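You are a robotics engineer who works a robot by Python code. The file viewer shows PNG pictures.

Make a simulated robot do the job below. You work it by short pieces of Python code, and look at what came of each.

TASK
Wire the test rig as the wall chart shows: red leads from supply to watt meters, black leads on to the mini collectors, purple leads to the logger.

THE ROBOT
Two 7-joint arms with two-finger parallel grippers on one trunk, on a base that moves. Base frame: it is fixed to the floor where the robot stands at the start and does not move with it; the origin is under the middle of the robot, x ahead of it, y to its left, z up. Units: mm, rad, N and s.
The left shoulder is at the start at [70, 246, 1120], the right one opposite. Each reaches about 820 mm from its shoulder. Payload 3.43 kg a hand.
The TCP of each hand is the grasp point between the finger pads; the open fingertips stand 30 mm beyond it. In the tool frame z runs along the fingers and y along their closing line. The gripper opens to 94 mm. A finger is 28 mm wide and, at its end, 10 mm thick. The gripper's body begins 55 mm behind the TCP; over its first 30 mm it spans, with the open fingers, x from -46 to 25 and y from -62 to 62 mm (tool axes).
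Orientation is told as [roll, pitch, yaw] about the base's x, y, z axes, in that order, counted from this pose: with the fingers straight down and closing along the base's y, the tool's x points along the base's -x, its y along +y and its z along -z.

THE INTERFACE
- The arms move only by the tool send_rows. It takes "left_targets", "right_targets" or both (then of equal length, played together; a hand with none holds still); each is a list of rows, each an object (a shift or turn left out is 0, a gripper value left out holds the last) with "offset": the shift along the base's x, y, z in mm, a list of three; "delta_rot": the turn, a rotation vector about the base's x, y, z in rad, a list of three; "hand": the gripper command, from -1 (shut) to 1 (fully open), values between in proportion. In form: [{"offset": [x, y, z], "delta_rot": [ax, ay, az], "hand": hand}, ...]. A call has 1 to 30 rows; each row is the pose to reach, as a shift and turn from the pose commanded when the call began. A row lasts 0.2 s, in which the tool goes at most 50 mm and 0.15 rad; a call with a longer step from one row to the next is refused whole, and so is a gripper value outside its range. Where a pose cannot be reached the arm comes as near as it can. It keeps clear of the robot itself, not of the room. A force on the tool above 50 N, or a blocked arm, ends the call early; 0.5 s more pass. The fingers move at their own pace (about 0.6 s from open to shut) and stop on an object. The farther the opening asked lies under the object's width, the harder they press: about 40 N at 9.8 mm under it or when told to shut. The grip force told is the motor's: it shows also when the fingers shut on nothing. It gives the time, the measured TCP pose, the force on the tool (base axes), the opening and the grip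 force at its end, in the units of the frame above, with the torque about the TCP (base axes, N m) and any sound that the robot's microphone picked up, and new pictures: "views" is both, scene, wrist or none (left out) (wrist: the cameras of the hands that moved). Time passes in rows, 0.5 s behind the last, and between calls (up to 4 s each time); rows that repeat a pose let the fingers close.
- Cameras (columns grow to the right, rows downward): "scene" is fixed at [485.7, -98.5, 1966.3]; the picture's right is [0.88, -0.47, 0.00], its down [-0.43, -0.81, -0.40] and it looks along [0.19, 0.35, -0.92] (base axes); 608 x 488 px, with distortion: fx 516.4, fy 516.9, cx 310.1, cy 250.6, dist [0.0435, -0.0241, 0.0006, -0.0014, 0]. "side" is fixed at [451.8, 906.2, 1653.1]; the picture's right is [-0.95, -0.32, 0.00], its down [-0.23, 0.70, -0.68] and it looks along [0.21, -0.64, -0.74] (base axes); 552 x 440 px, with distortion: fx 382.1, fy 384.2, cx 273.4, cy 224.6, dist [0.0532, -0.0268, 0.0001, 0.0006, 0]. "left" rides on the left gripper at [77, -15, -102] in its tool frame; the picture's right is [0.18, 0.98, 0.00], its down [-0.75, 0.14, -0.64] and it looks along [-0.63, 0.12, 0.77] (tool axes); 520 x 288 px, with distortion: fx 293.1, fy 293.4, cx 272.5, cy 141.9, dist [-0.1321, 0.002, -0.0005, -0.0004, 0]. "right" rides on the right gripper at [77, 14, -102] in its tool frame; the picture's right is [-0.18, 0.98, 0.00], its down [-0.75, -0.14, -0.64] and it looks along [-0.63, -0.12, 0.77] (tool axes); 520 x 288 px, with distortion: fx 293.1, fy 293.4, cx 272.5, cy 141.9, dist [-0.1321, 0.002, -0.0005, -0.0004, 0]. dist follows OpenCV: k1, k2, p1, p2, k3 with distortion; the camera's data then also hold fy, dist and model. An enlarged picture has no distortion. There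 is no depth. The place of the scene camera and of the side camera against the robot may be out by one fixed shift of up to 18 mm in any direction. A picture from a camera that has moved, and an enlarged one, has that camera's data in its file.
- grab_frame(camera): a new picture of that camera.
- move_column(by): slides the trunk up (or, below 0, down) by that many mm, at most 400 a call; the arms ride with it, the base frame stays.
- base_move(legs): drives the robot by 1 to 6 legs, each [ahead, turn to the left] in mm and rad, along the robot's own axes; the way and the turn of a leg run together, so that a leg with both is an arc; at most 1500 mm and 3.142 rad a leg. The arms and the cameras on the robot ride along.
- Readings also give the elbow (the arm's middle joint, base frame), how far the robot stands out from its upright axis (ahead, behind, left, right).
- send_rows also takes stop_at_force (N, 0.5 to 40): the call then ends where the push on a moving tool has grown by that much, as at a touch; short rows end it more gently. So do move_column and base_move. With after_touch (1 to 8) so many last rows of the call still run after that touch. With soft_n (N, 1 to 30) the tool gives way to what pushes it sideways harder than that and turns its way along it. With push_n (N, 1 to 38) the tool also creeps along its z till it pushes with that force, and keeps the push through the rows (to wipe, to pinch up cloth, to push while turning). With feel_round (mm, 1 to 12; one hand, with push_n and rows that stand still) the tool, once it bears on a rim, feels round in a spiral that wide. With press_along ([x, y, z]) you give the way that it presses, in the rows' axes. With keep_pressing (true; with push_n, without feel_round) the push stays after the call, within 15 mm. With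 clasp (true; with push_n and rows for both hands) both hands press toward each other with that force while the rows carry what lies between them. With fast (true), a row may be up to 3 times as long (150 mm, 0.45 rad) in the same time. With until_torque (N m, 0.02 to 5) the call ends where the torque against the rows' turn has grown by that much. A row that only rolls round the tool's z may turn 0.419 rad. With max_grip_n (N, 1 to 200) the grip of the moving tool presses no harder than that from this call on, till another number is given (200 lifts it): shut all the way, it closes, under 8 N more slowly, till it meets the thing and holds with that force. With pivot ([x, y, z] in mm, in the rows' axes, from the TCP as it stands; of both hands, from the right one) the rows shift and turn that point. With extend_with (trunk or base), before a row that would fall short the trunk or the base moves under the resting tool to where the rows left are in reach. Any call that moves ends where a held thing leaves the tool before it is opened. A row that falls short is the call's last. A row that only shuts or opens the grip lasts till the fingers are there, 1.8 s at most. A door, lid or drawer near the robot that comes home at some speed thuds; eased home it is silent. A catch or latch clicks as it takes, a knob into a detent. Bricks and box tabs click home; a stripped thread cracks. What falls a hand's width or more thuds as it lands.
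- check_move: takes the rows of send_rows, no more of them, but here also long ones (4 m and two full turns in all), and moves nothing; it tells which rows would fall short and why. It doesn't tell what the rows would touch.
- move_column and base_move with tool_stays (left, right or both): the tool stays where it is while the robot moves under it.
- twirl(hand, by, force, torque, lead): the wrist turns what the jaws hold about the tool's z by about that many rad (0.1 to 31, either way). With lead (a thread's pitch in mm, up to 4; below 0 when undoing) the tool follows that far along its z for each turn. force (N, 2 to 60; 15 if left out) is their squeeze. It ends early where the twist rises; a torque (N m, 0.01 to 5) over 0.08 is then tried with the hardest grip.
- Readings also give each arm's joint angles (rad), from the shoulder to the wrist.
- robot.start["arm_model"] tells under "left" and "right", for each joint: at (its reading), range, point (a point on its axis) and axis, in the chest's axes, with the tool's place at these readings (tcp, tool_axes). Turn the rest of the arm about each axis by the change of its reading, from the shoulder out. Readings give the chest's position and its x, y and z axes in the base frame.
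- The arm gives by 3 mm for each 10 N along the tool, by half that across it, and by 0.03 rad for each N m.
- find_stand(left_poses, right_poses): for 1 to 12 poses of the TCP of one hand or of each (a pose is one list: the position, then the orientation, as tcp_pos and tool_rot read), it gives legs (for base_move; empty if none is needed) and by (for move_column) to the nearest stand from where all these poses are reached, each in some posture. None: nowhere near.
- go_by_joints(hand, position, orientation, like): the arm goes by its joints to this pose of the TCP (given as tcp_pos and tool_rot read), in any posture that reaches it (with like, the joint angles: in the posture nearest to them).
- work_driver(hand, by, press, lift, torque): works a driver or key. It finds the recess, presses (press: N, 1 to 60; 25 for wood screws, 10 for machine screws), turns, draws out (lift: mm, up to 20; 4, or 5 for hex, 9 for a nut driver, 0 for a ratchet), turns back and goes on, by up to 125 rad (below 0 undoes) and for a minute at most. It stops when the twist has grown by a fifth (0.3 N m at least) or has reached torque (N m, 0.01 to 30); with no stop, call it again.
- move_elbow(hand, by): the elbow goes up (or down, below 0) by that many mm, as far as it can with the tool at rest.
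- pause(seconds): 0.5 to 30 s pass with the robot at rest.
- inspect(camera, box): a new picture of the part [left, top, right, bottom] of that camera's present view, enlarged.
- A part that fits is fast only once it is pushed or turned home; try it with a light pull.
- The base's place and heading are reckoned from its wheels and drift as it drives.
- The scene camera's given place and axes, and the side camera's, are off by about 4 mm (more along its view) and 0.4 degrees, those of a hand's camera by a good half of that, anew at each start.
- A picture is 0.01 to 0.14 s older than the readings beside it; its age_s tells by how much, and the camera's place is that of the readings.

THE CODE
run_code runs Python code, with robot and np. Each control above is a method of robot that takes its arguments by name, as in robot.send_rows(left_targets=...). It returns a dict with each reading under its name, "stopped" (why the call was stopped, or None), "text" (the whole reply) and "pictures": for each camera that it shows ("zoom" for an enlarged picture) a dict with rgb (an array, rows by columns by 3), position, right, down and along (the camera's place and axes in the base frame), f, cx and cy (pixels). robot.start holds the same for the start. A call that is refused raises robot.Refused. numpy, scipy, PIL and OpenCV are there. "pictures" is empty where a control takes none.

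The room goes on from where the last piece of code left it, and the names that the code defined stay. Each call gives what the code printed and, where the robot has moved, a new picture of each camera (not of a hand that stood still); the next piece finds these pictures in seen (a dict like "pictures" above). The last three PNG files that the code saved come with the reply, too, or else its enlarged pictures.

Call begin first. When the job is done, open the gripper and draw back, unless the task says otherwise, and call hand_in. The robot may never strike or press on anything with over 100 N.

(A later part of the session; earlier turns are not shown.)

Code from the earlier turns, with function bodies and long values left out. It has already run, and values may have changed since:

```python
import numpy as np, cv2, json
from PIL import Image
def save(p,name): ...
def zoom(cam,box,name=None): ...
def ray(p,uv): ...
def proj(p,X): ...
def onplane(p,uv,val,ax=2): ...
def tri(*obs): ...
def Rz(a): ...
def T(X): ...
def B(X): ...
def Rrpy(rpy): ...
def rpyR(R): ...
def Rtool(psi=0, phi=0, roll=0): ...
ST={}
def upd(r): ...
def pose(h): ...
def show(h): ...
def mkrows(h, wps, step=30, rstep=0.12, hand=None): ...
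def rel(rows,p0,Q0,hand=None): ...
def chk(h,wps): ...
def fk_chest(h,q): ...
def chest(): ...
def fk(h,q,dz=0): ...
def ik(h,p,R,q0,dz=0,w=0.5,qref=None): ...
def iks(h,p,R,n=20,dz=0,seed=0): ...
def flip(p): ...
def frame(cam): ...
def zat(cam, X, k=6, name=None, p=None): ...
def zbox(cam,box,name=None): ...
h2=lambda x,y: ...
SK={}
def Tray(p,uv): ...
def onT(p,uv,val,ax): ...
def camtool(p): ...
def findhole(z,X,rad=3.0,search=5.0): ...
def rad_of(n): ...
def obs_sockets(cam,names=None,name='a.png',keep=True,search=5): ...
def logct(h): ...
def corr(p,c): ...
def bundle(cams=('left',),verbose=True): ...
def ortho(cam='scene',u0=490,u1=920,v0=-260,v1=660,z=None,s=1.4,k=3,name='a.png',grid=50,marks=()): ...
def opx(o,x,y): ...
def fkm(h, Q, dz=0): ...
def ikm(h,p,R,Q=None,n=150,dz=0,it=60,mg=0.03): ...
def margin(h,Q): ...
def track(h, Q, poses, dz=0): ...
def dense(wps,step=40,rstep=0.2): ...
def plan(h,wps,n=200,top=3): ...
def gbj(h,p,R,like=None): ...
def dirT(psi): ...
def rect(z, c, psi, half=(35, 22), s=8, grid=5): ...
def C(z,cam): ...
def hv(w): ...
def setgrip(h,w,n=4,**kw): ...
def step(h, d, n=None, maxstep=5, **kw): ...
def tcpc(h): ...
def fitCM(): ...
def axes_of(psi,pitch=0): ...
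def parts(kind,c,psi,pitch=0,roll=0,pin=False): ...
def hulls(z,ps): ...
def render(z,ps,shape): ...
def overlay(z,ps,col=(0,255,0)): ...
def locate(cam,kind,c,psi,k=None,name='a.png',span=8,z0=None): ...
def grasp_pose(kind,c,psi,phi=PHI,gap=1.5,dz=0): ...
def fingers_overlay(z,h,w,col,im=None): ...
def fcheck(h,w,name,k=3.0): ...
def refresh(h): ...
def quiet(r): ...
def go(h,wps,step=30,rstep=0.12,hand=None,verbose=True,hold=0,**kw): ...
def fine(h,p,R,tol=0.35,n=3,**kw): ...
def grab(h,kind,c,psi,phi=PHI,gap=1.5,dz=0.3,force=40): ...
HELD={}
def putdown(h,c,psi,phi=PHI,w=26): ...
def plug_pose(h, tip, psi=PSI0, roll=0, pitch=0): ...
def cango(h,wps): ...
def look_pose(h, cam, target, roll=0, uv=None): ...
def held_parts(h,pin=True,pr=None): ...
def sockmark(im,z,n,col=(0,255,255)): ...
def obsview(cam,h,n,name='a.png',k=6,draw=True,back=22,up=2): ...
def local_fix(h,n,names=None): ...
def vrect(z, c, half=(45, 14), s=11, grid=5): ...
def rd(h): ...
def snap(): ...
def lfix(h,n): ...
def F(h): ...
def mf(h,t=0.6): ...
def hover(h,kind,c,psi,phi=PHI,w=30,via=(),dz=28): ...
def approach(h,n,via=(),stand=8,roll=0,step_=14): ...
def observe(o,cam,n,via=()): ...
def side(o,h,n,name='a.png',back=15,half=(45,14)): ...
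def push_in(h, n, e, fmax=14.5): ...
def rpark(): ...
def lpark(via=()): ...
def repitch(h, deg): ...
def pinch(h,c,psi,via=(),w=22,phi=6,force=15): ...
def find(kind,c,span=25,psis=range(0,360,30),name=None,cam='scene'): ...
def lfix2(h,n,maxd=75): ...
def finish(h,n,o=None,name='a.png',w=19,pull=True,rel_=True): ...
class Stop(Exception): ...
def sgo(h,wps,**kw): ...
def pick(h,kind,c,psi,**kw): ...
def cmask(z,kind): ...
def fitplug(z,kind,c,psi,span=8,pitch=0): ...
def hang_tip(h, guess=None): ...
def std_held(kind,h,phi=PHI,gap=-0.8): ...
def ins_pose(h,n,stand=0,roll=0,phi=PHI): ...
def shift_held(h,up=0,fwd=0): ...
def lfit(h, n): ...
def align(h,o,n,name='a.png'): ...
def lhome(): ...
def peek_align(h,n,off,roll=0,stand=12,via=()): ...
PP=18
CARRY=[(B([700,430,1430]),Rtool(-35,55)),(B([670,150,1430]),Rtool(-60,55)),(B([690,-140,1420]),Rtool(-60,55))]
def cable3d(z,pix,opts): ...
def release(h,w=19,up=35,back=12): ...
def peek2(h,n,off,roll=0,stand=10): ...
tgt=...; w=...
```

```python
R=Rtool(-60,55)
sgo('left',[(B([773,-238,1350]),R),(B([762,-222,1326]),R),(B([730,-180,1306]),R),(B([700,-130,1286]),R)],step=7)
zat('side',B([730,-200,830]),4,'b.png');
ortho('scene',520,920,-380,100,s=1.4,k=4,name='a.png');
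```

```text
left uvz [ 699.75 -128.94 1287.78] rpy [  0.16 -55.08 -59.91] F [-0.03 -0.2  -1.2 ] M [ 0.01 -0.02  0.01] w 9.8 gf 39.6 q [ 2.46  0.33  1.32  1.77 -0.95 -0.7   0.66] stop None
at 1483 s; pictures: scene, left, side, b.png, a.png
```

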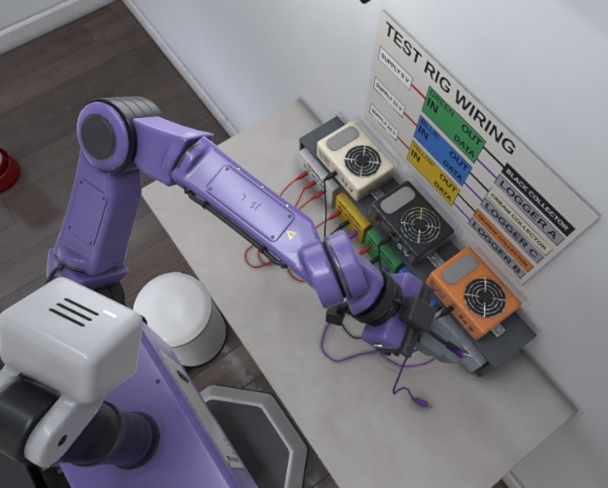

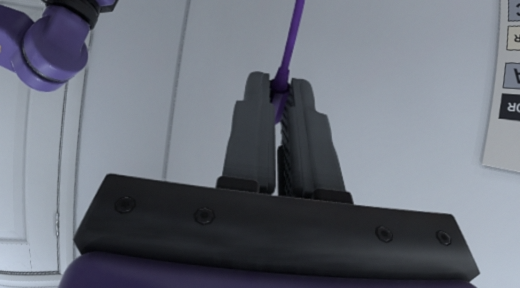

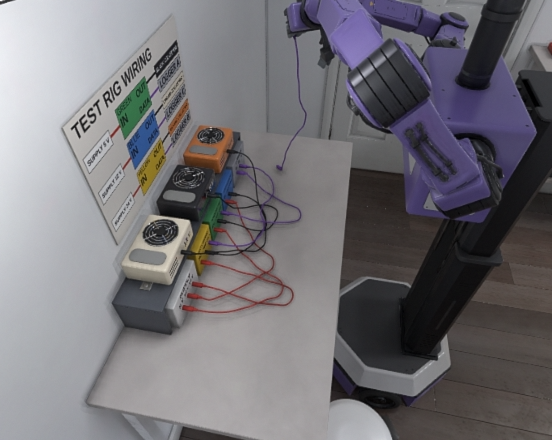

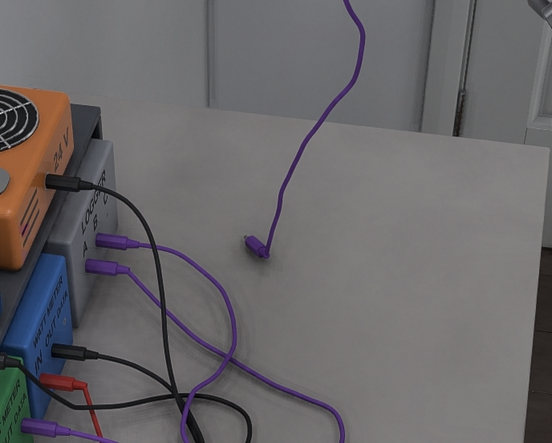

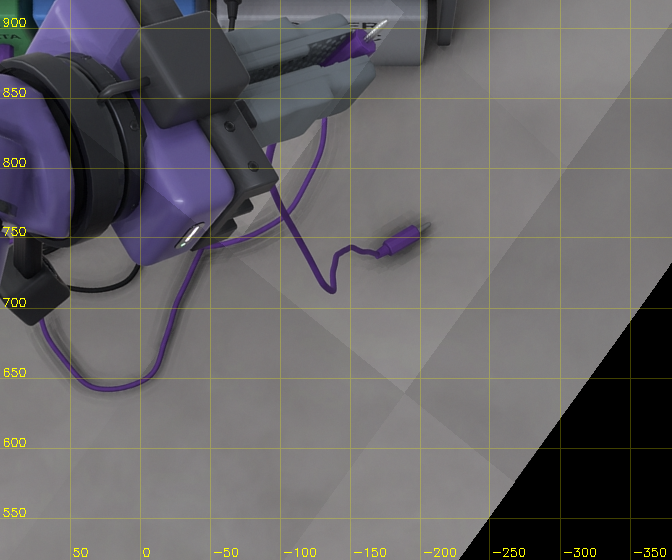

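```python
print({k:SK[k] for k in ['BD','BO','BI','CO','CK','GD','LA','LC']})
w=[(B([665,-110,1230]),Rtool(-55,50)),(B([635,-80,1160]),Rtool(-45,42)),(B([640,-45,1090]),Rtool(-30,32)),(B([690,-5,1030]),Rtool(-12,22,-8)),(B([750,15,1000]),Rtool(0,18,-15))]
sgo('left',w,step=14)
ortho('scene',520,920,-330,200,s=1.4,k=4,name='a.png');
zat('left',B([810,-30,880]),1.6,'b.png');
```

```text
{'BD': array([872.16, -27.58, 839.82]), 'BO': array([872.65,   6.42, 839.82]), 'BI': array([873.05,  40.42, 839.82]), 'CO': array([892.5, -77. , 937. ]), 'CK': array([894.3, 122. , 936.8]), 'GD': array([873.47,  88.64, 839.38]), 'LA': array([874.72, -95.95, 838.19]), 'LC': array([ 874.74, -163.95,  838.19])}
left uvz [748.73  15.04 999.32] rpy [-15.84 -17.65   4.77] F [0.39 1.36 0.3 ] M [-0.01  0.    0.02] w 9.8 gf 40.0 q [ 2.4   0.15  0.7   1.92 -0.95 -0.56  1.51] stop None
at 1489 s; pictures: scene, left, side, a.png, b.png
```

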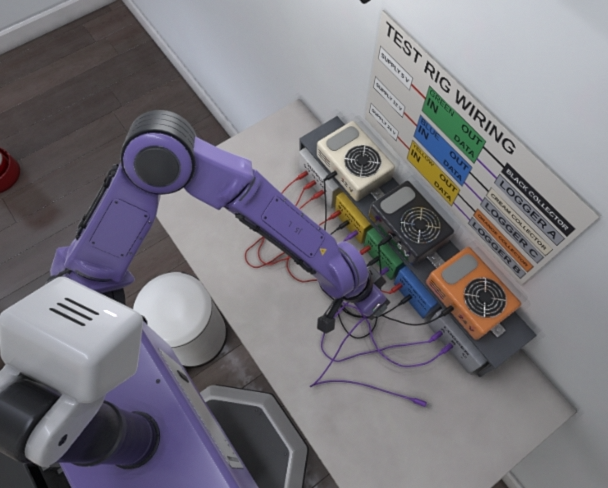

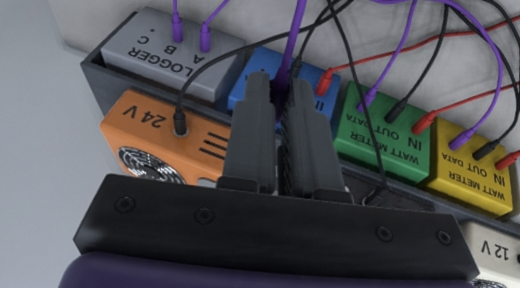

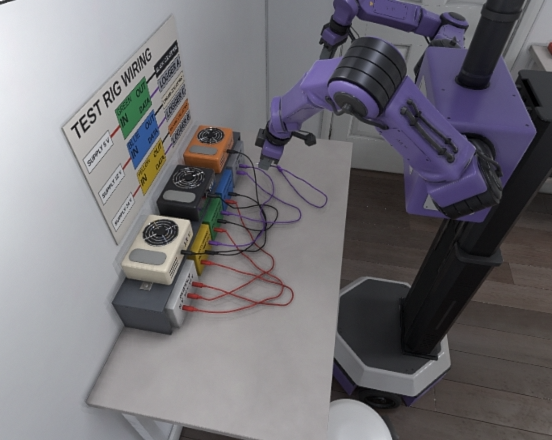

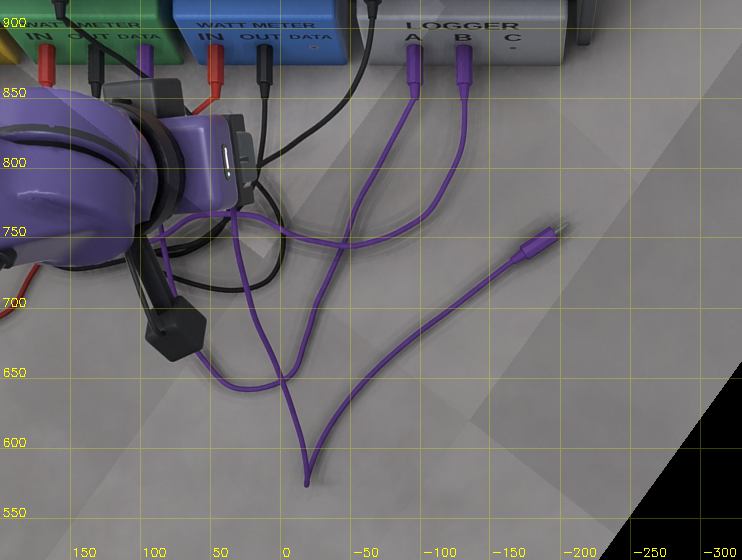

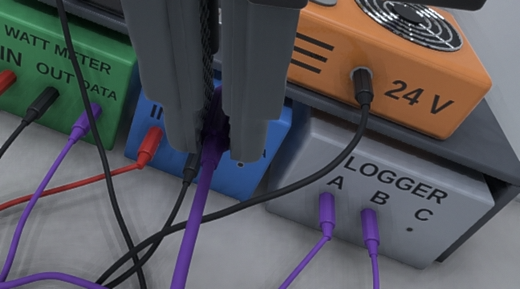

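```python
zs=C(zat('side',B([810,10,880]),5),'side'); zc=C(zat('scene',B([810,10,880]),5),'scene')
pts=np.array([[800,-40,912],[791,-20,896],[784,0,879]])
for z,nm in((zs,'a.png'),(zc,'b.png')):
    im=np.array(z['rgb']).copy()
    for X in pts:
        u,v=proj(z,B(X)); cv2.circle(im,(int(u),int(v)),3,(0,255,255),1)
    Image.fromarray(im).save(nm)
def boxd(p,R,X,lo,hi):
    q=(np.atleast_2d(X)-p)@R; d=np.maximum(np.maximum(lo-q,q-hi),0); return np.linalg.norm(d,axis=1).min()
COp=np.array([B([u,-77,937]) for u in range(858,893,3)]); BOp=np.array([B([u,6.4,839.8]) for u in range(838,873,3)])
cord=np.array([B(a+(b-a)*t) for a,b in zip([np.array([858,-77,937.]),np.array([825,-65,930.])]+list(pts[:2].astype(float)),[np.array([825,-65,930.])]+list(pts.astype(float))) for t in np.linspace(0,1,6)])
for roll in(-10,-15,-20,-25):
    for off in([14,0,0],[-8,0,0],[-8,15,45]):
        p,R=plug_pose('left',SK['BD']+off,roll=roll)
        bl,bh=np.array([-46,-62,-85]),np.array([25,62,-55]); fl,fh=np.array([-14,-18,0]),np.array([14,18,30]); gl,gh=np.array([-14,-22,-55]),np.array([14,22,10])
        print(roll,off,'CO-body',round(boxd(p,R,COp,bl,bh)-5.5,1),'BO-fing',round(min(boxd(p,R,BOp,fl,fh),boxd(p,R,BOp,gl,gh))-5.5,1),'cord-body',round(boxd(p,R,cord,bl,bh)-2,1),'cord-fing',round(min(boxd(p,R,cord,fl,fh),boxd(p,R,cord,gl,gh))-2,1))
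```

```text
-10 [14, 0, 0] CO-body -0.6 BO-fing 9.0 cord-body -2.0 cord-fing 13.7
-10 [-8, 0, 0] CO-body 5.6 BO-fing 9.8 cord-body 2.3 cord-fing -1.9
-10 [-8, 15, 45] CO-body 50.1 BO-fing 35.8 cord-body 47.0 cord-fing 13.6
-15 [14, 0, 0] CO-body 8.7 BO-fing 6.8 cord-body 0.2 cord-fing 18.4
-15 [-8, 0, 0] CO-body 13.7 BO-fing 9.2 cord-body 7.0 cord-fing 1.1
-15 [-8, 15, 45] CO-body 56.8 BO-fing 34.4 cord-body 52.0 cord-fing 14.9
-20 [14, 0, 0] CO-body 18.0 BO-fing 4.8 cord-body 5.5 cord-fing 22.6
-20 [-8, 0, 0] CO-body 22.7 BO-fing 8.3 cord-body 12.2 cord-fing 4.0
-20 [-8, 15, 45] CO-body 63.6 BO-fing 33.1 cord-body 57.4 cord-fing 16.3
-25 [14, 0, 0] CO-body 27.2 BO-fing 3.1 cord-body 9.9 cord-fing 25.6
-25 [-8, 0, 0] CO-body 32.0 BO-fing 6.2 cord-body 15.7 cord-fing 6.5
-25 [-8, 15, 45] CO-body 70.5 BO-fing 31.8 cord-body 60.7 cord-fing 17.6
at 1489 s; pictures: a.png, b.png
```

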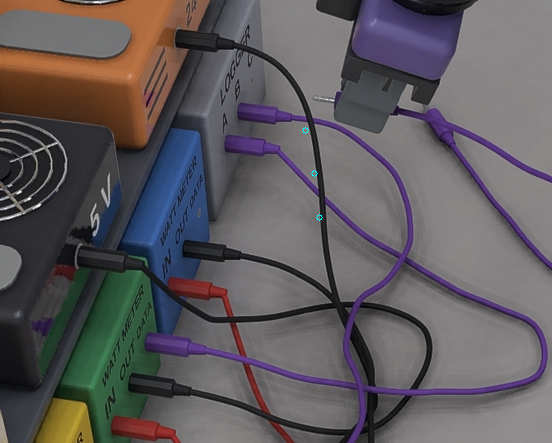

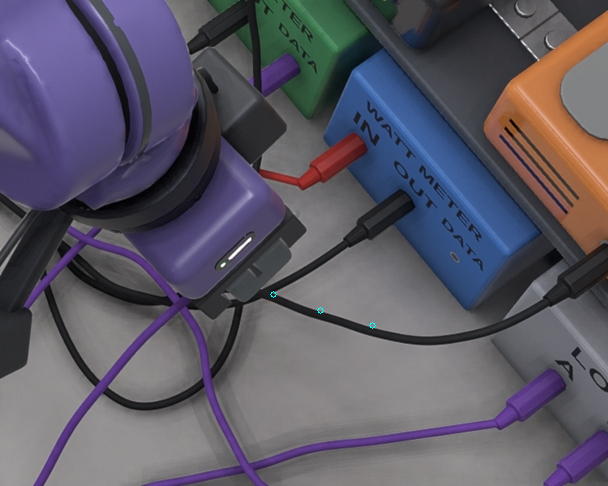

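```python
pp=lambda off: plug_pose('left',SK['BD']+off,roll=-20)
sgo('left',[pp([-45,35,125]),pp([-20,28,85])],step=12,stop_at_force=4)
sgo('left',[pp([-14,22,50])],step=8,stop_at_force=4)
o=obs_sockets('left',['BD'],name='c.png',keep=False,search=6)
if o: print({m:onT(C(z,'left'),uv,SK[m][0],0)-SK[m] for m,(z,uv) in o.items()})
```

```text
left uvz [814.26  10.97 952.72] rpy [-21.01 -16.35   6.22] F [-0.83 -0.19 -0.5 ] M [ 0.01 -0.    0.  ] w 9.8 gf 40.0 q [ 2.13  0.18  0.72  1.64 -0.95 -0.54  1.31] stop None
left uvz [820.32   4.97 917.14] rpy [-20.98 -16.93   5.72] F [-0.09  0.11 -1.  ] M [ 0.01 -0.02  0.01] w 9.8 gf 40.8 q [ 2.06  0.12  0.67  1.59 -1.   -0.45  1.31] stop None
BD BAD [4.23 4.5 ] 0.677 2.48
at 1496 s; pictures: scene, left, side, c.png
```

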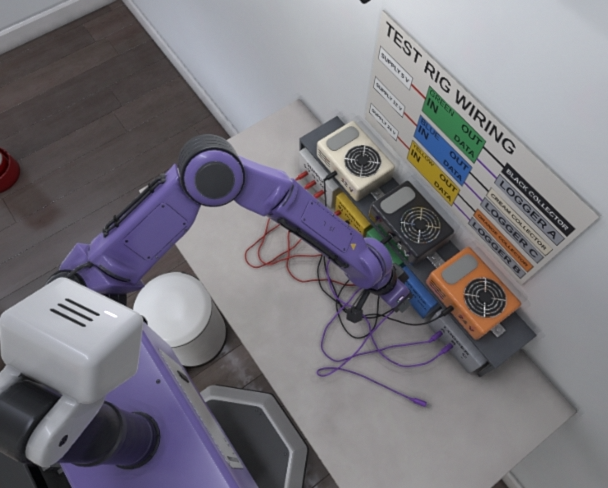

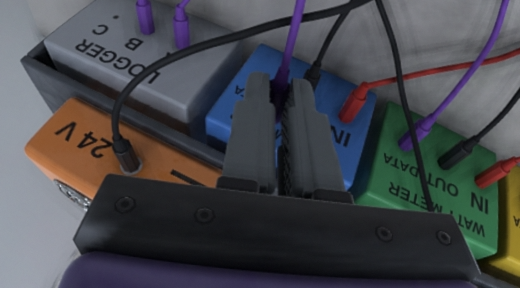

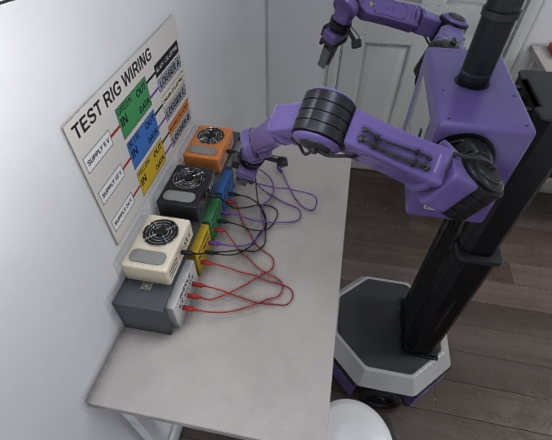

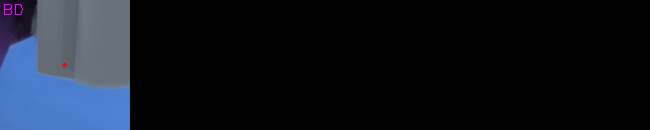

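```python
sgo('left',[pp([-14,34,60])],step=6,stop_at_force=4)
o=obs_sockets('left',['BD'],name='c.png',keep=False,search=6)
if o: dBD=onT(C(o['BD'][0],'left'),o['BD'][1],SK['BD'][0],0)-SK['BD']; print(dBD)
print(lfit('left','BD'))
```

```text
left uvz [819.17  15.41 927.41] rpy [-21.06 -17.01   5.81] F [-0.29 -0.67 -0.9 ] M [ 0.02 -0.    0.  ] w 9.8 gf 39.5 q [ 2.09  0.16  0.67  1.62 -0.99 -0.46  1.29] stop None
BD ok [3.11 4.54] 0.053 3.7
[ 0.   -2.85  1.62]
[('BD', [-2.9, 1.6]), ('BI', [-3.3, 0.7])]
[ 0.   -2.87  1.59]
at 1497 s; pictures: scene, left, side, c.png
```

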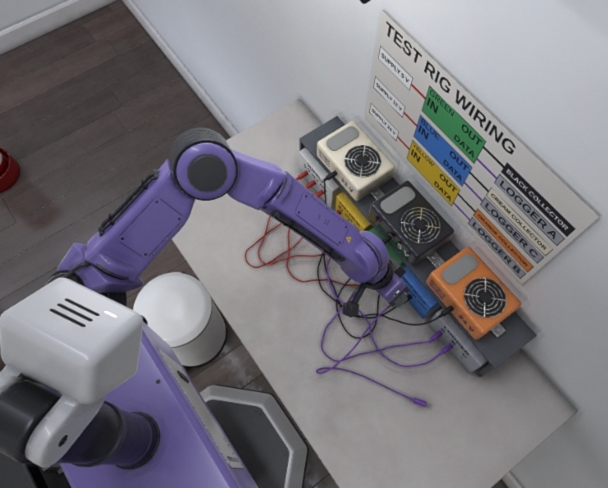

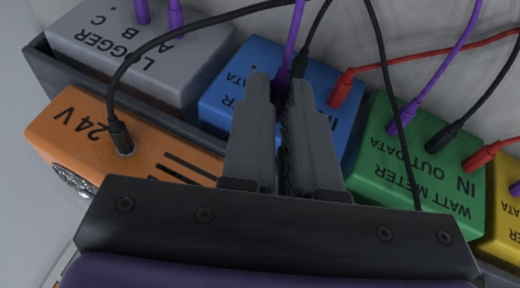

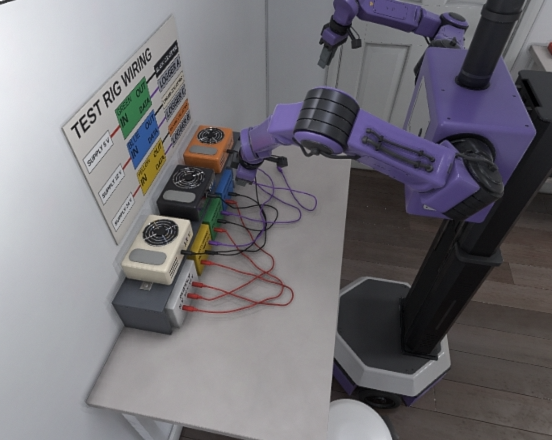

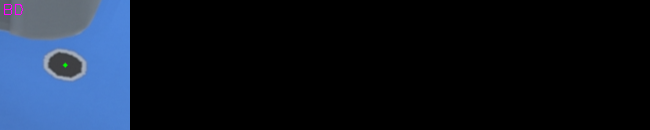

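```python
sgo('left',[pp(dBD+[-12,12,32]),pp(dBD+[-11,2,8]),pp(dBD+[-10,0,0])],step=6,stop_at_force=4)
print(rd('left')-SK['BD']-dBD)
cam=[735,-305,955]
p_,R_=look_pose('right',np.array(cam,float),SK['BD']+[-25,0,0]); print(T(p_),np.degrees(rpyR(R_)))
observe('right',cam,'BD',via=[(B([680,-380,1060]),Rtool(30,25))])
e=align('left','right','BD')
```

```text
left uvz [822.27 -18.59 868.39] rpy [-20.84 -16.88   6.26] F [0.93 0.17 0.4 ] M [0.   0.01 0.01] w 9.8 gf 40.1 q [ 1.94 -0.01  0.63  1.46 -1.04 -0.38  1.36] stop None
[-11.02   1.95  -0.28]
[ 783.62 -193.24  916.06] [  2.22 -34.97  79.35]
right hand would fall short: row 2, 3, 4, 5, 6, 7, 8, 9 (row 2: joint 7 at its end (1 is at the shoulder); short by 20.0 mm and 0.192 rad; another posture of the arm reaches the last pose; with extend_with the robot looks for a place from which the rows are in reach) [array([ 649.17, -463.  , 1060.44]), array([ 659.45, -435.34, 1060.29]), array([ 669.72, -407.67, 1060.15]), array([ 680., -380., 1060.]), array([ 703.4 , -333.31, 1039.02]), array([ 726.81, -286.62, 1018.03]), array([ 750.21, -239.93,  997.05]), array([ 773.62, -193.24,  976.06]), array([ 783.62, -193.24,  916.06])]
Traceback (most recent call last):
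  File "code146", line 5, in <module>
    observe('right',cam,'BD',via=[(B([680,-380,1060]),Rtool(30,25))])
    ~~~~~~~^^^^^^^^^^^^^^^^^^^^^^^^^^^^^^^^^^^^^^^^^^^^^^^^^^^^^^^^^^
  File "code49", line 7, in observe
    return sgo(o,list(via)+[(pp+B([-10,0,60]),RR),(pp,RR)],step=25,hand=1)
  File "code69", line 5, in sgo
    if not cango(h,wps): raise Stop('path not in reach')
                         ^^^^^^^^^^^^^^^^^^^^^^^^^^^^^^^
Stop: path not in reach
at 1500 s; pictures: scene, left, side
```

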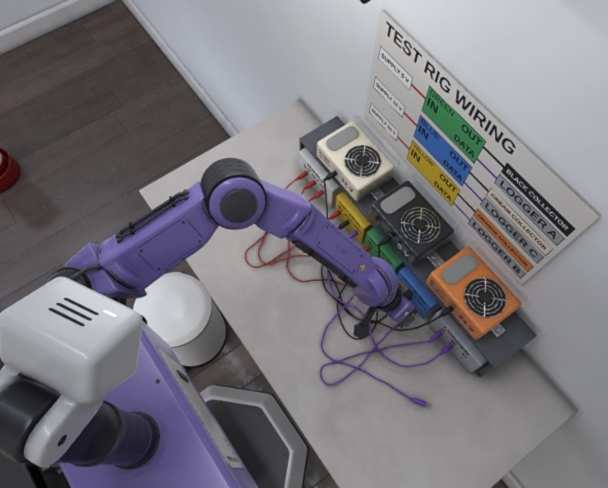

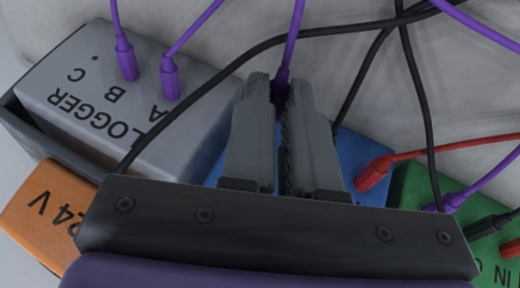

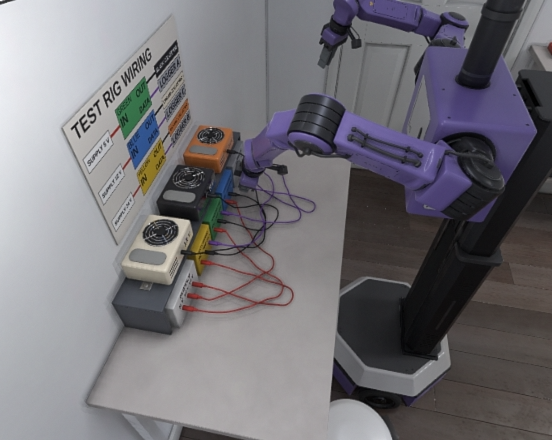

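```python
show('right')
st=(B([680,-400,1080]),Rtool(45,28))
q=plan('right',[st,(p_+B([-10,0,60]),R_),(p_,R_)],n=300,top=6)
```

```text
right uvz [ 638.9  -490.67 1060.58] rpy [  0.04 -18.06 -30.19] F [0.21 0.07 0.6 ] M [ 0.02 -0.03 -0.01] w 18.8 gf 0.2 q [ 1.88  1.9   1.5   2.15  0.76  1.94 -3.01] stop None
0.44 [2.39 1.83 1.06 2.06 1.21 1.79 2.11] -> [1.89 0.99 0.86 1.76 2.04 0.79 1.98]
0.44 [2.37 1.82 1.07 2.06 1.22 1.78 2.11] -> [1.88 0.99 0.88 1.76 2.03 0.79 1.99]
0.44 [2.09 1.8  1.31 2.06 1.31 1.7  2.13] -> [1.71 1.05 1.09 1.76 1.85 0.88 2.04]
0.44 [2.08 1.8  1.32 2.06 1.31 1.69 2.13] -> [1.7  1.05 1.1  1.76 1.85 0.89 2.04]
0.44 [1.97 1.79 1.42 2.06 1.34 1.67 2.14] -> [1.63 1.07 1.2  1.76 1.79 0.93 2.05]
0.44 [1.95 1.79 1.44 2.06 1.34 1.66 2.14] -> [1.61 1.07 1.22 1.76 1.77 0.93 2.05]
at 1500 s; pictures: none, as the robot has not moved
```

```python
gbj('right',B([670,-440,1080]),Rtool(45,28),like=[1.97,1.79,1.42,2.06,1.34,1.67,2.14])
observe('right',cam,'BD')
e=align('left','right','BD')
```

```text
right uvz [ 670.41 -439.5  1080.3 ] rpy [  0.17 -27.73  45.09] F [-0.04  0.41  0.2 ] M [ 0.    0.03 -0.03] w 18.8 gf 0.0 q [1.96 1.84 1.45 1.98 1.33 1.74 1.99] stop None
right uvz [ 784.89 -194.57  916.25] rpy [  2.1  -35.28  71.13] F [ 0.71 -0.7  -0.4 ] M [0. 0. 0.] w 93.4 gf 0.1 q [1.65 1.07 1.16 1.76 1.81 0.9  2.05] stop None
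[('LA', [-4.1, -0.7]), ('BI', [-0.6, -0.8])]
to go [10.45 -1.67 -1.97]
at 1509 s; pictures: scene, right, side, a.png
```

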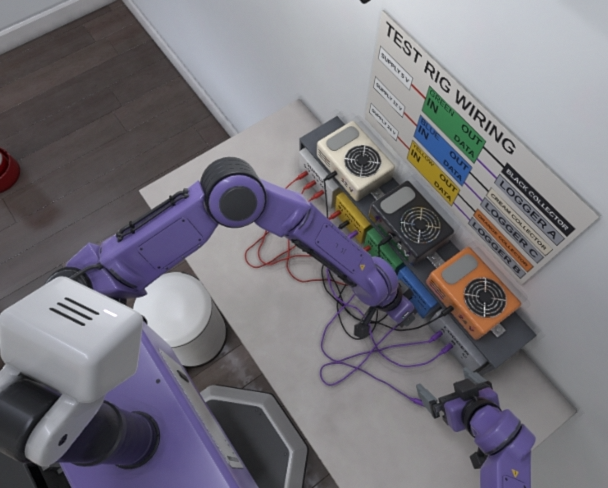

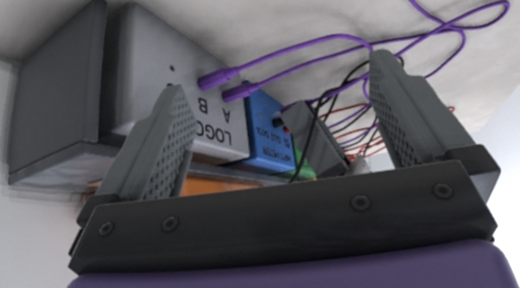

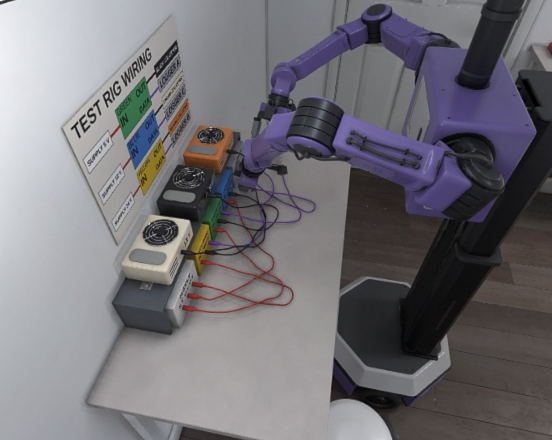

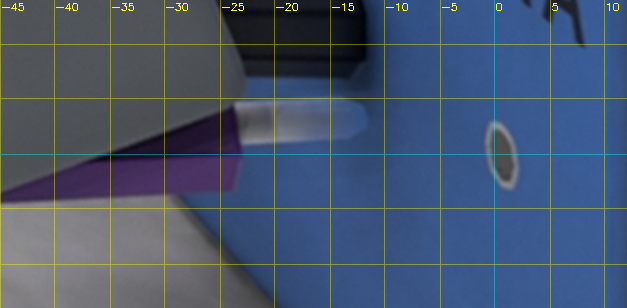

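```python
repitch('left',-2.3)
step('left',[4,-1.6,-2.5],n=3)
e=align('left','right','BD'); print(rd('left')-SK['BD']-dBD)
```

```text
[('LA', [-5.9, -1.8]), ('BI', [-2.0, -1.1])]
to go [ 5.92 -0.21  0.42]
[-5.92 -0.9  -3.51]
at 1511 s; pictures: scene, left, side, a.png
```

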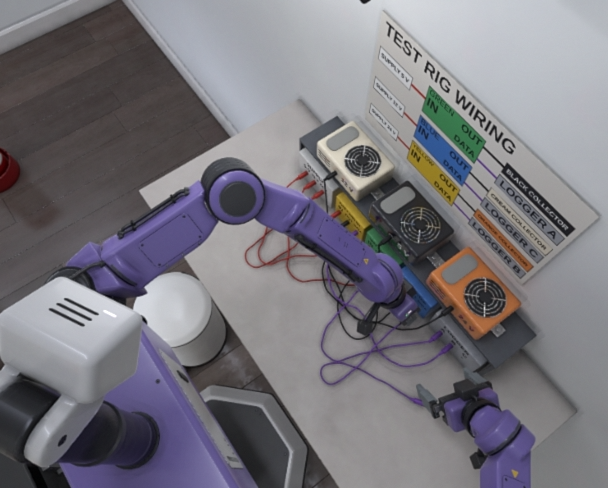

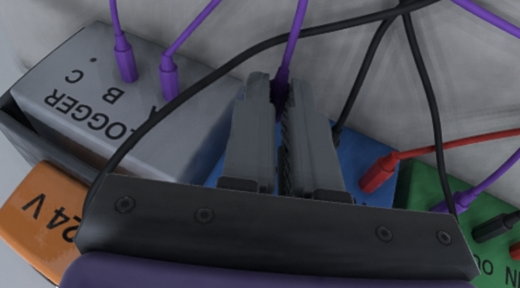

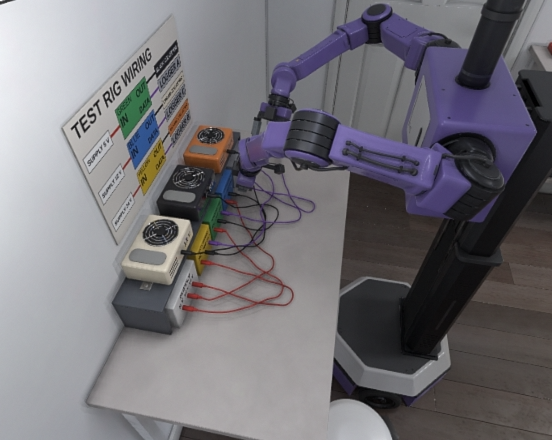

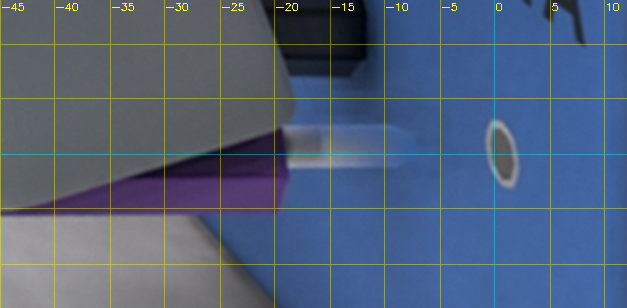

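```python
ok=push_in('left','BD',np.array([7.0,0.1,-0.6]))
if ok: finish('left','BD','right',rel_=False)
```

```text
s -1.0 depth~-1.5 F [-0.99 -0.57  0.3 ] 
  s 1.0 depth~0.8 F [-0.29  0.85  1.3 ] 
  s 3.0 depth~2.8 F [-0.42 -0.14  0.6 ] 
  s 5.5 depth~3.2 F [-4.32  1.61 -1.1 ] 
  s 8.0 depth~6.4 F [-2.95  3.44 -2.8 ] 
  s 10.5 depth~8.8 F [-3.14  0.64  0.8 ] 
  s 13.0 depth~10.1 F [-5.45  0.76  0.  ] 
  s 15.5 depth~10.3 F [-9.69  0.74 -0.1 ] 
  s 18.0 depth~13.8 F [-7.83  1.79 -0.6 ] 
  s 20.5 depth~14.9 F [-10.31   0.62  -0.4 ] ['heard: snap']
  s 23.0 depth~15.5 F [-13.9    2.43   1.1 ] 
snap [17.05 -3.3  -2.36]
pull [ 0.87 -1.74  0.3 ]
press [-6.59 -0.9   1.  ]
rest [-3.83  0.03  1.  ]
at 1531 s; pictures: scene, left, side, a.png
```

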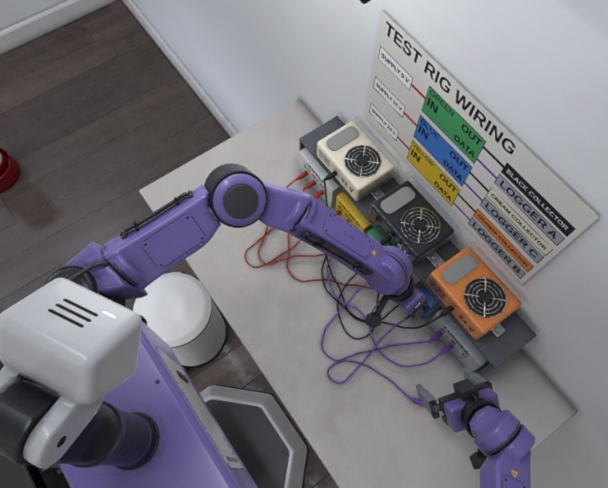

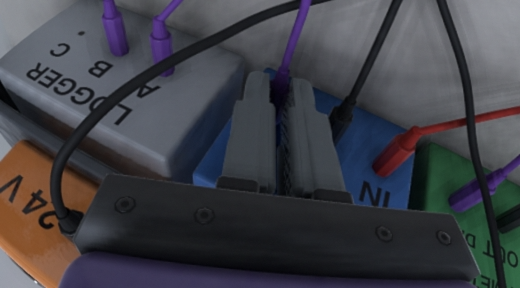

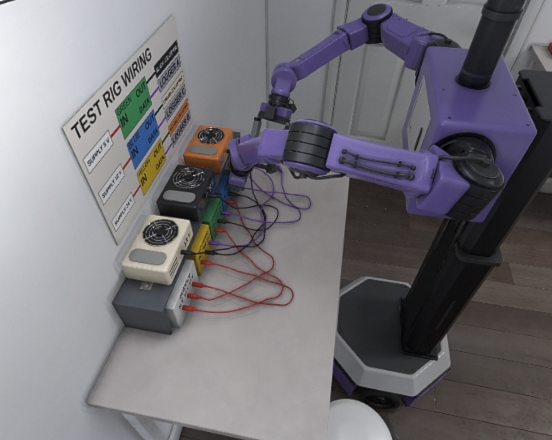

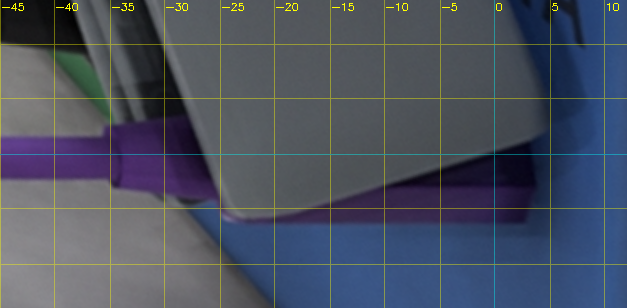

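```python
refresh('left'); y=T(pose('left')[1][:,1]); upv=np.cross([1,0,0],y); upv/=np.linalg.norm(upv); print(upv)
r=setgrip('left',16.5,3); print(quiet(r),ST['left_grip_width'],F('left')); HELD.pop('left',None)
step('left',[-2,0,0],n=1); step('left',upv*14+[-4,0,0],n=4,stop_at_force=5); step('left',upv*30+[-16,0,0],n=6,stop_at_force=5); print(F('left'))
side('right','left','BD','a.png')
step('left',upv*60+[-30,0,0],n=6,stop_at_force=5); show('left')
```

```text
[-0.    0.34  0.94]
[] 17.0 [-0.27  0.24 -0.8 ]
[ 0.38 -0.15  0.3 ]
left uvz [802.75  19.05 964.  ] rpy [-20.68 -14.27   5.21] F [-0.86 -0.39  1.2 ] M [0.   0.03 0.02] w 17.0 gf 0.1 q [ 2.15  0.23  0.74  1.69 -0.9  -0.58  1.27] stop None
at 1539 s; pictures: scene, left, side, a.png
```

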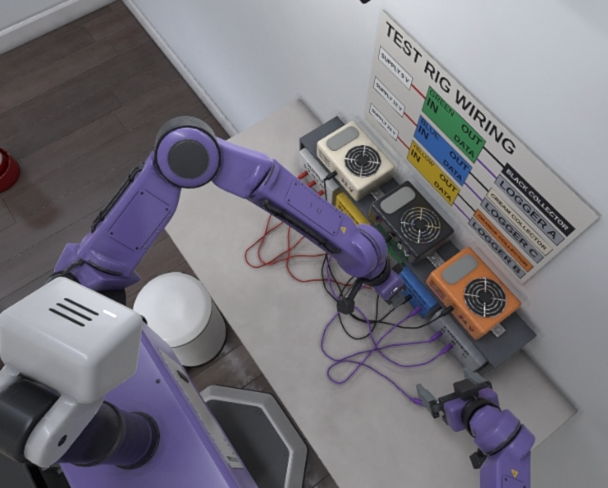

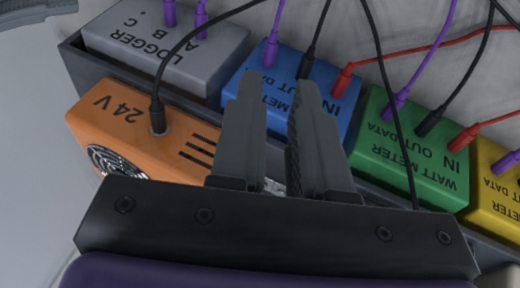

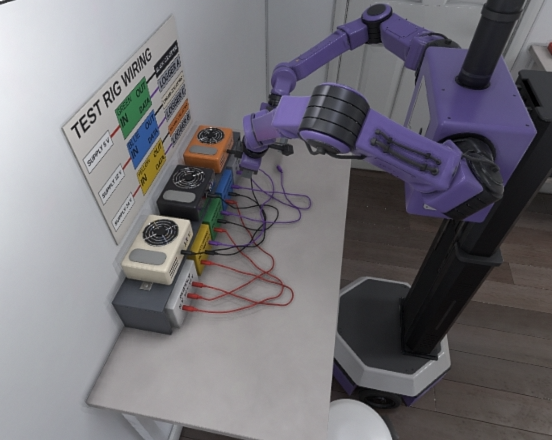

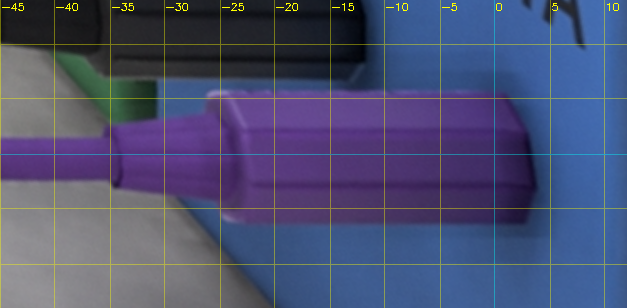

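```python
sgo('left',[(B([750,80,1030]),Rtool(-20,22,-8)),(B([720,200,1060]),Rtool(-50,28))],verbose=False)
sgo('right',[(B([760,-240,990]),Rtool(65,33)),(B([690,-400,1080]),Rtool(45,28))],verbose=False)
ortho('scene',520,920,-330,200,s=1.4,k=4,name='a.png');
cF,pF=find('P',[748,-187],psis=range(-105,-14,15),span=25,name='b.png')
g=grasp_pose('P',cF,pF,PP)
for roll in (0,10):
    print('roll',roll); q=plan('right',[(g[0]+[0,0,200],g[1]),g,(g[0]+[0,0,50],g[1]),ins_pose('right','LC',50,roll,PP),ins_pose('right','LC',0,roll,PP)],n=300,top=4)
```

```text
found [ 745.85 -184.94  806.5 ] -56.1 0.985
roll 0
0.52 [ 2.42  0.52  0.72  1.98  1.46  1.42 -1.46] -> [ 1.93  0.42  0.66  1.57  1.44  0.79 -2.25]
0.52 [ 2.34  0.59  0.81  1.98  1.35  1.52 -1.47] -> [ 1.88  0.47  0.74  1.57  1.35  0.86 -2.27]
0.52 [ 2.17  0.7   1.01  1.98  1.13  1.73 -1.53] -> [ 1.76  0.57  0.93  1.57  1.17  1.01 -2.33]
0.52 [ 2.15  0.71  1.03  1.98  1.11  1.74 -1.54] -> [ 1.75  0.58  0.94  1.57  1.15  1.02 -2.33]
roll 10
0.52 [ 2.34  0.59  0.81  1.98  1.35  1.52 -1.47] -> [ 1.85  0.6   0.78  1.58  1.47  0.72 -2.36]
0.52 [ 2.17  0.7   1.01  1.98  1.13  1.73 -1.53] -> [ 1.72  0.68  0.98  1.58  1.29  0.86 -2.39]
0.52 [ 2.15  0.71  1.03  1.98  1.11  1.74 -1.54] -> [ 1.71  0.69  0.99  1.58  1.28  0.87 -2.4 ]
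0.52 [ 2.15  0.71  1.04  1.98  1.11  1.75 -1.54] -> [ 1.7   0.69  1.    1.58  1.27  0.88 -2.4 ]
at 1544 s; pictures: scene, right, left, side, a.png, b.png
```

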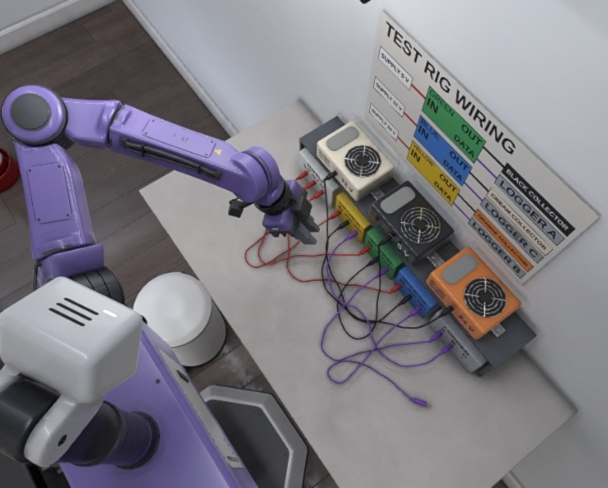

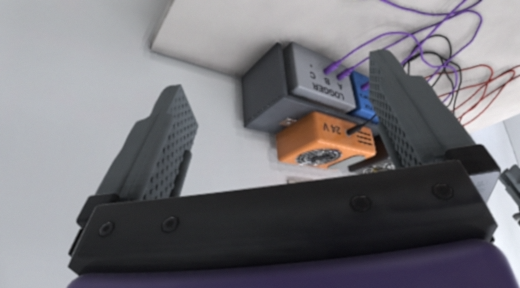

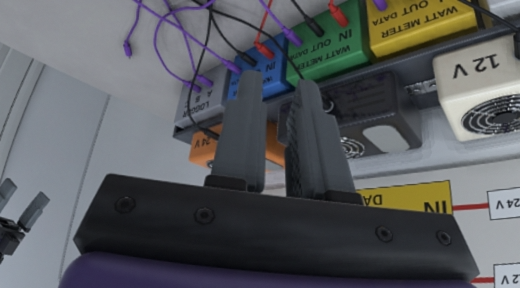

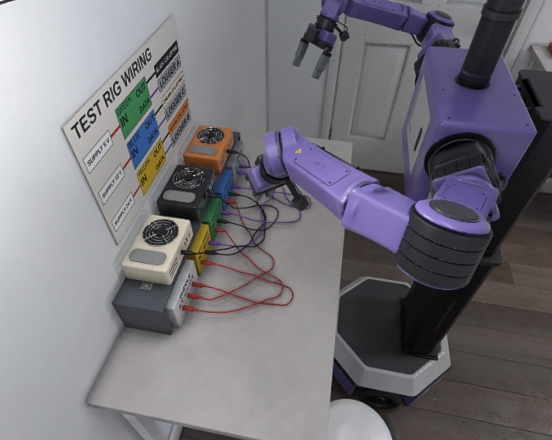

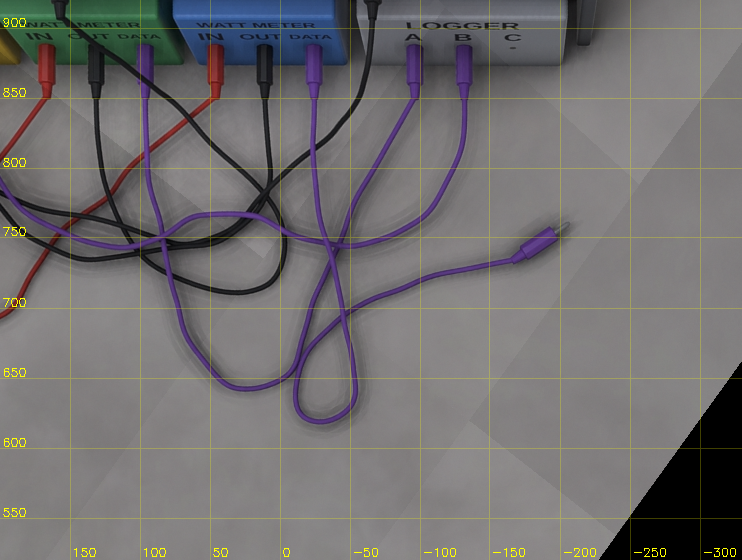

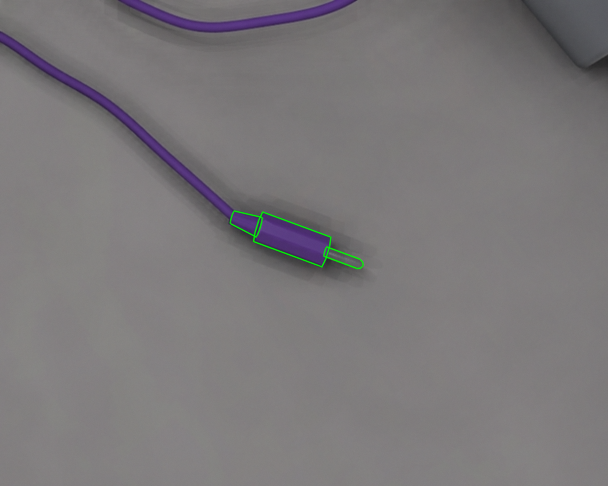

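```python
gbj('right',B([690,-330,1080]),Rtool(-56,18),like=[2.1,1.2,1.2,2.1,0.9,1.9,-2.0])
hover('right','P',cF,pF,phi=PP,w=30,via=[(B([735,-190,1000]),Rtool(pF,18))])
c,p_=locate('right','P',cF,pF,name='a.png')
```

```text
right uvz [ 690.38 -330.61 1079.4 ] rpy [  0.17 -17.82 -55.92] F [1.03 0.16 0.5 ] M [-0.01  0.01 -0.01] w 93.4 gf 0.1 q [ 2.28  1.32  1.07  2.19  0.79  2.1  -2.08] stop None
right uvz [ 737.61 -175.93  864.12] rpy [ -0.16 -18.11 -56.18] F [-0.48  0.17 -0.9 ] M [ 0.01 -0.    0.04] w 29.6 gf 0.0 q [ 1.64  0.69  1.1   1.89  0.74  1.61 -1.36] stop None
right plug [ 744.64 -182.81  806.5 ] -56.7 fill 0.971
at 1552 s; pictures: scene, right, side, a.png
```

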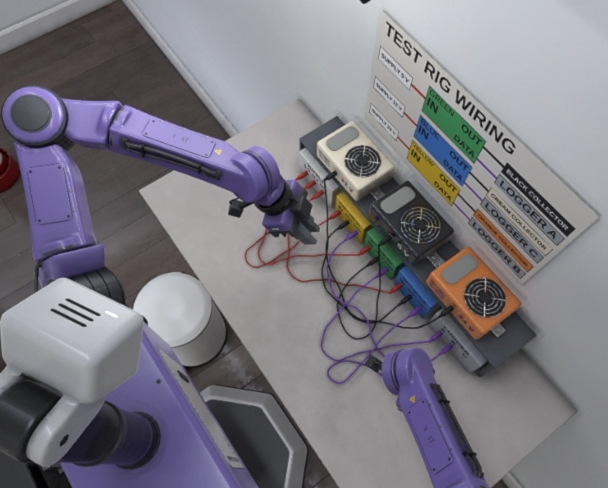

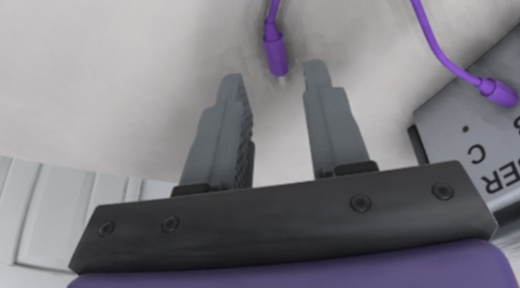

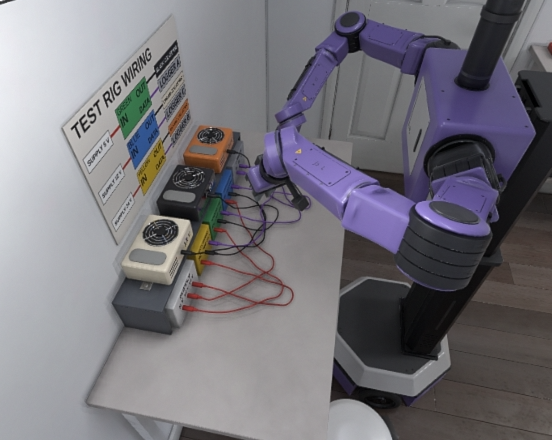

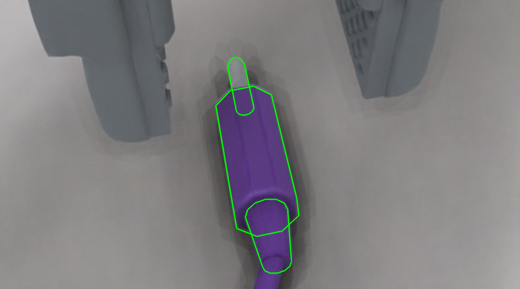

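```python
pick('right','P',c,p_,phi=PP,gap=-0.3,w=26)
step('right',[0,0,25],n=3)
zat('right',pose('right')[0]+pose('right')[1]@HELD['right']['c'],3.2,'b.png')
pr=lambda off: plug_pose('right',SK['LC']+off,roll=10)
sgo('right',[pr([-70,-10,25]),pr([-25,-20,25])],step=10,stop_at_force=4)
o=obs_sockets('right',['LC'],name='c.png',keep=False,search=6)
if o: dLC=onT(C(o['LC'][0],'right'),o['LC'][1],SK['LC'][0],0)-SK['LC']; print(dLC)
```

```text
right plug [ 744.64 -182.87  806.5 ] -56.8 fill 0.971
touch -0.75
right uvz [ 741.89 -173.54  833.59] rpy [ -0.18 -18.09 -56.61] F [-1.16  0.36  0.3 ] M [-0.02  0.02 -0.02] w 10.0 gf 40.2 q [ 1.56  0.66  1.1   1.83  0.7   1.56 -1.32] stop None
right uvz [ 811.19 -189.56  891.83] rpy [ 10.72 -17.63  -3.86] F [ 0.62  0.82 -0.9 ] M [ 0.   -0.04  0.01] w 9.9 gf 40.3 q [ 1.7   0.89  1.1   1.79  1.12  1.01 -2.4 ] stop None
LC BAD [3.85 5.24] 0.457 7.94
at 1562 s; pictures: scene, right, side, a.png, b.png, c.png
```

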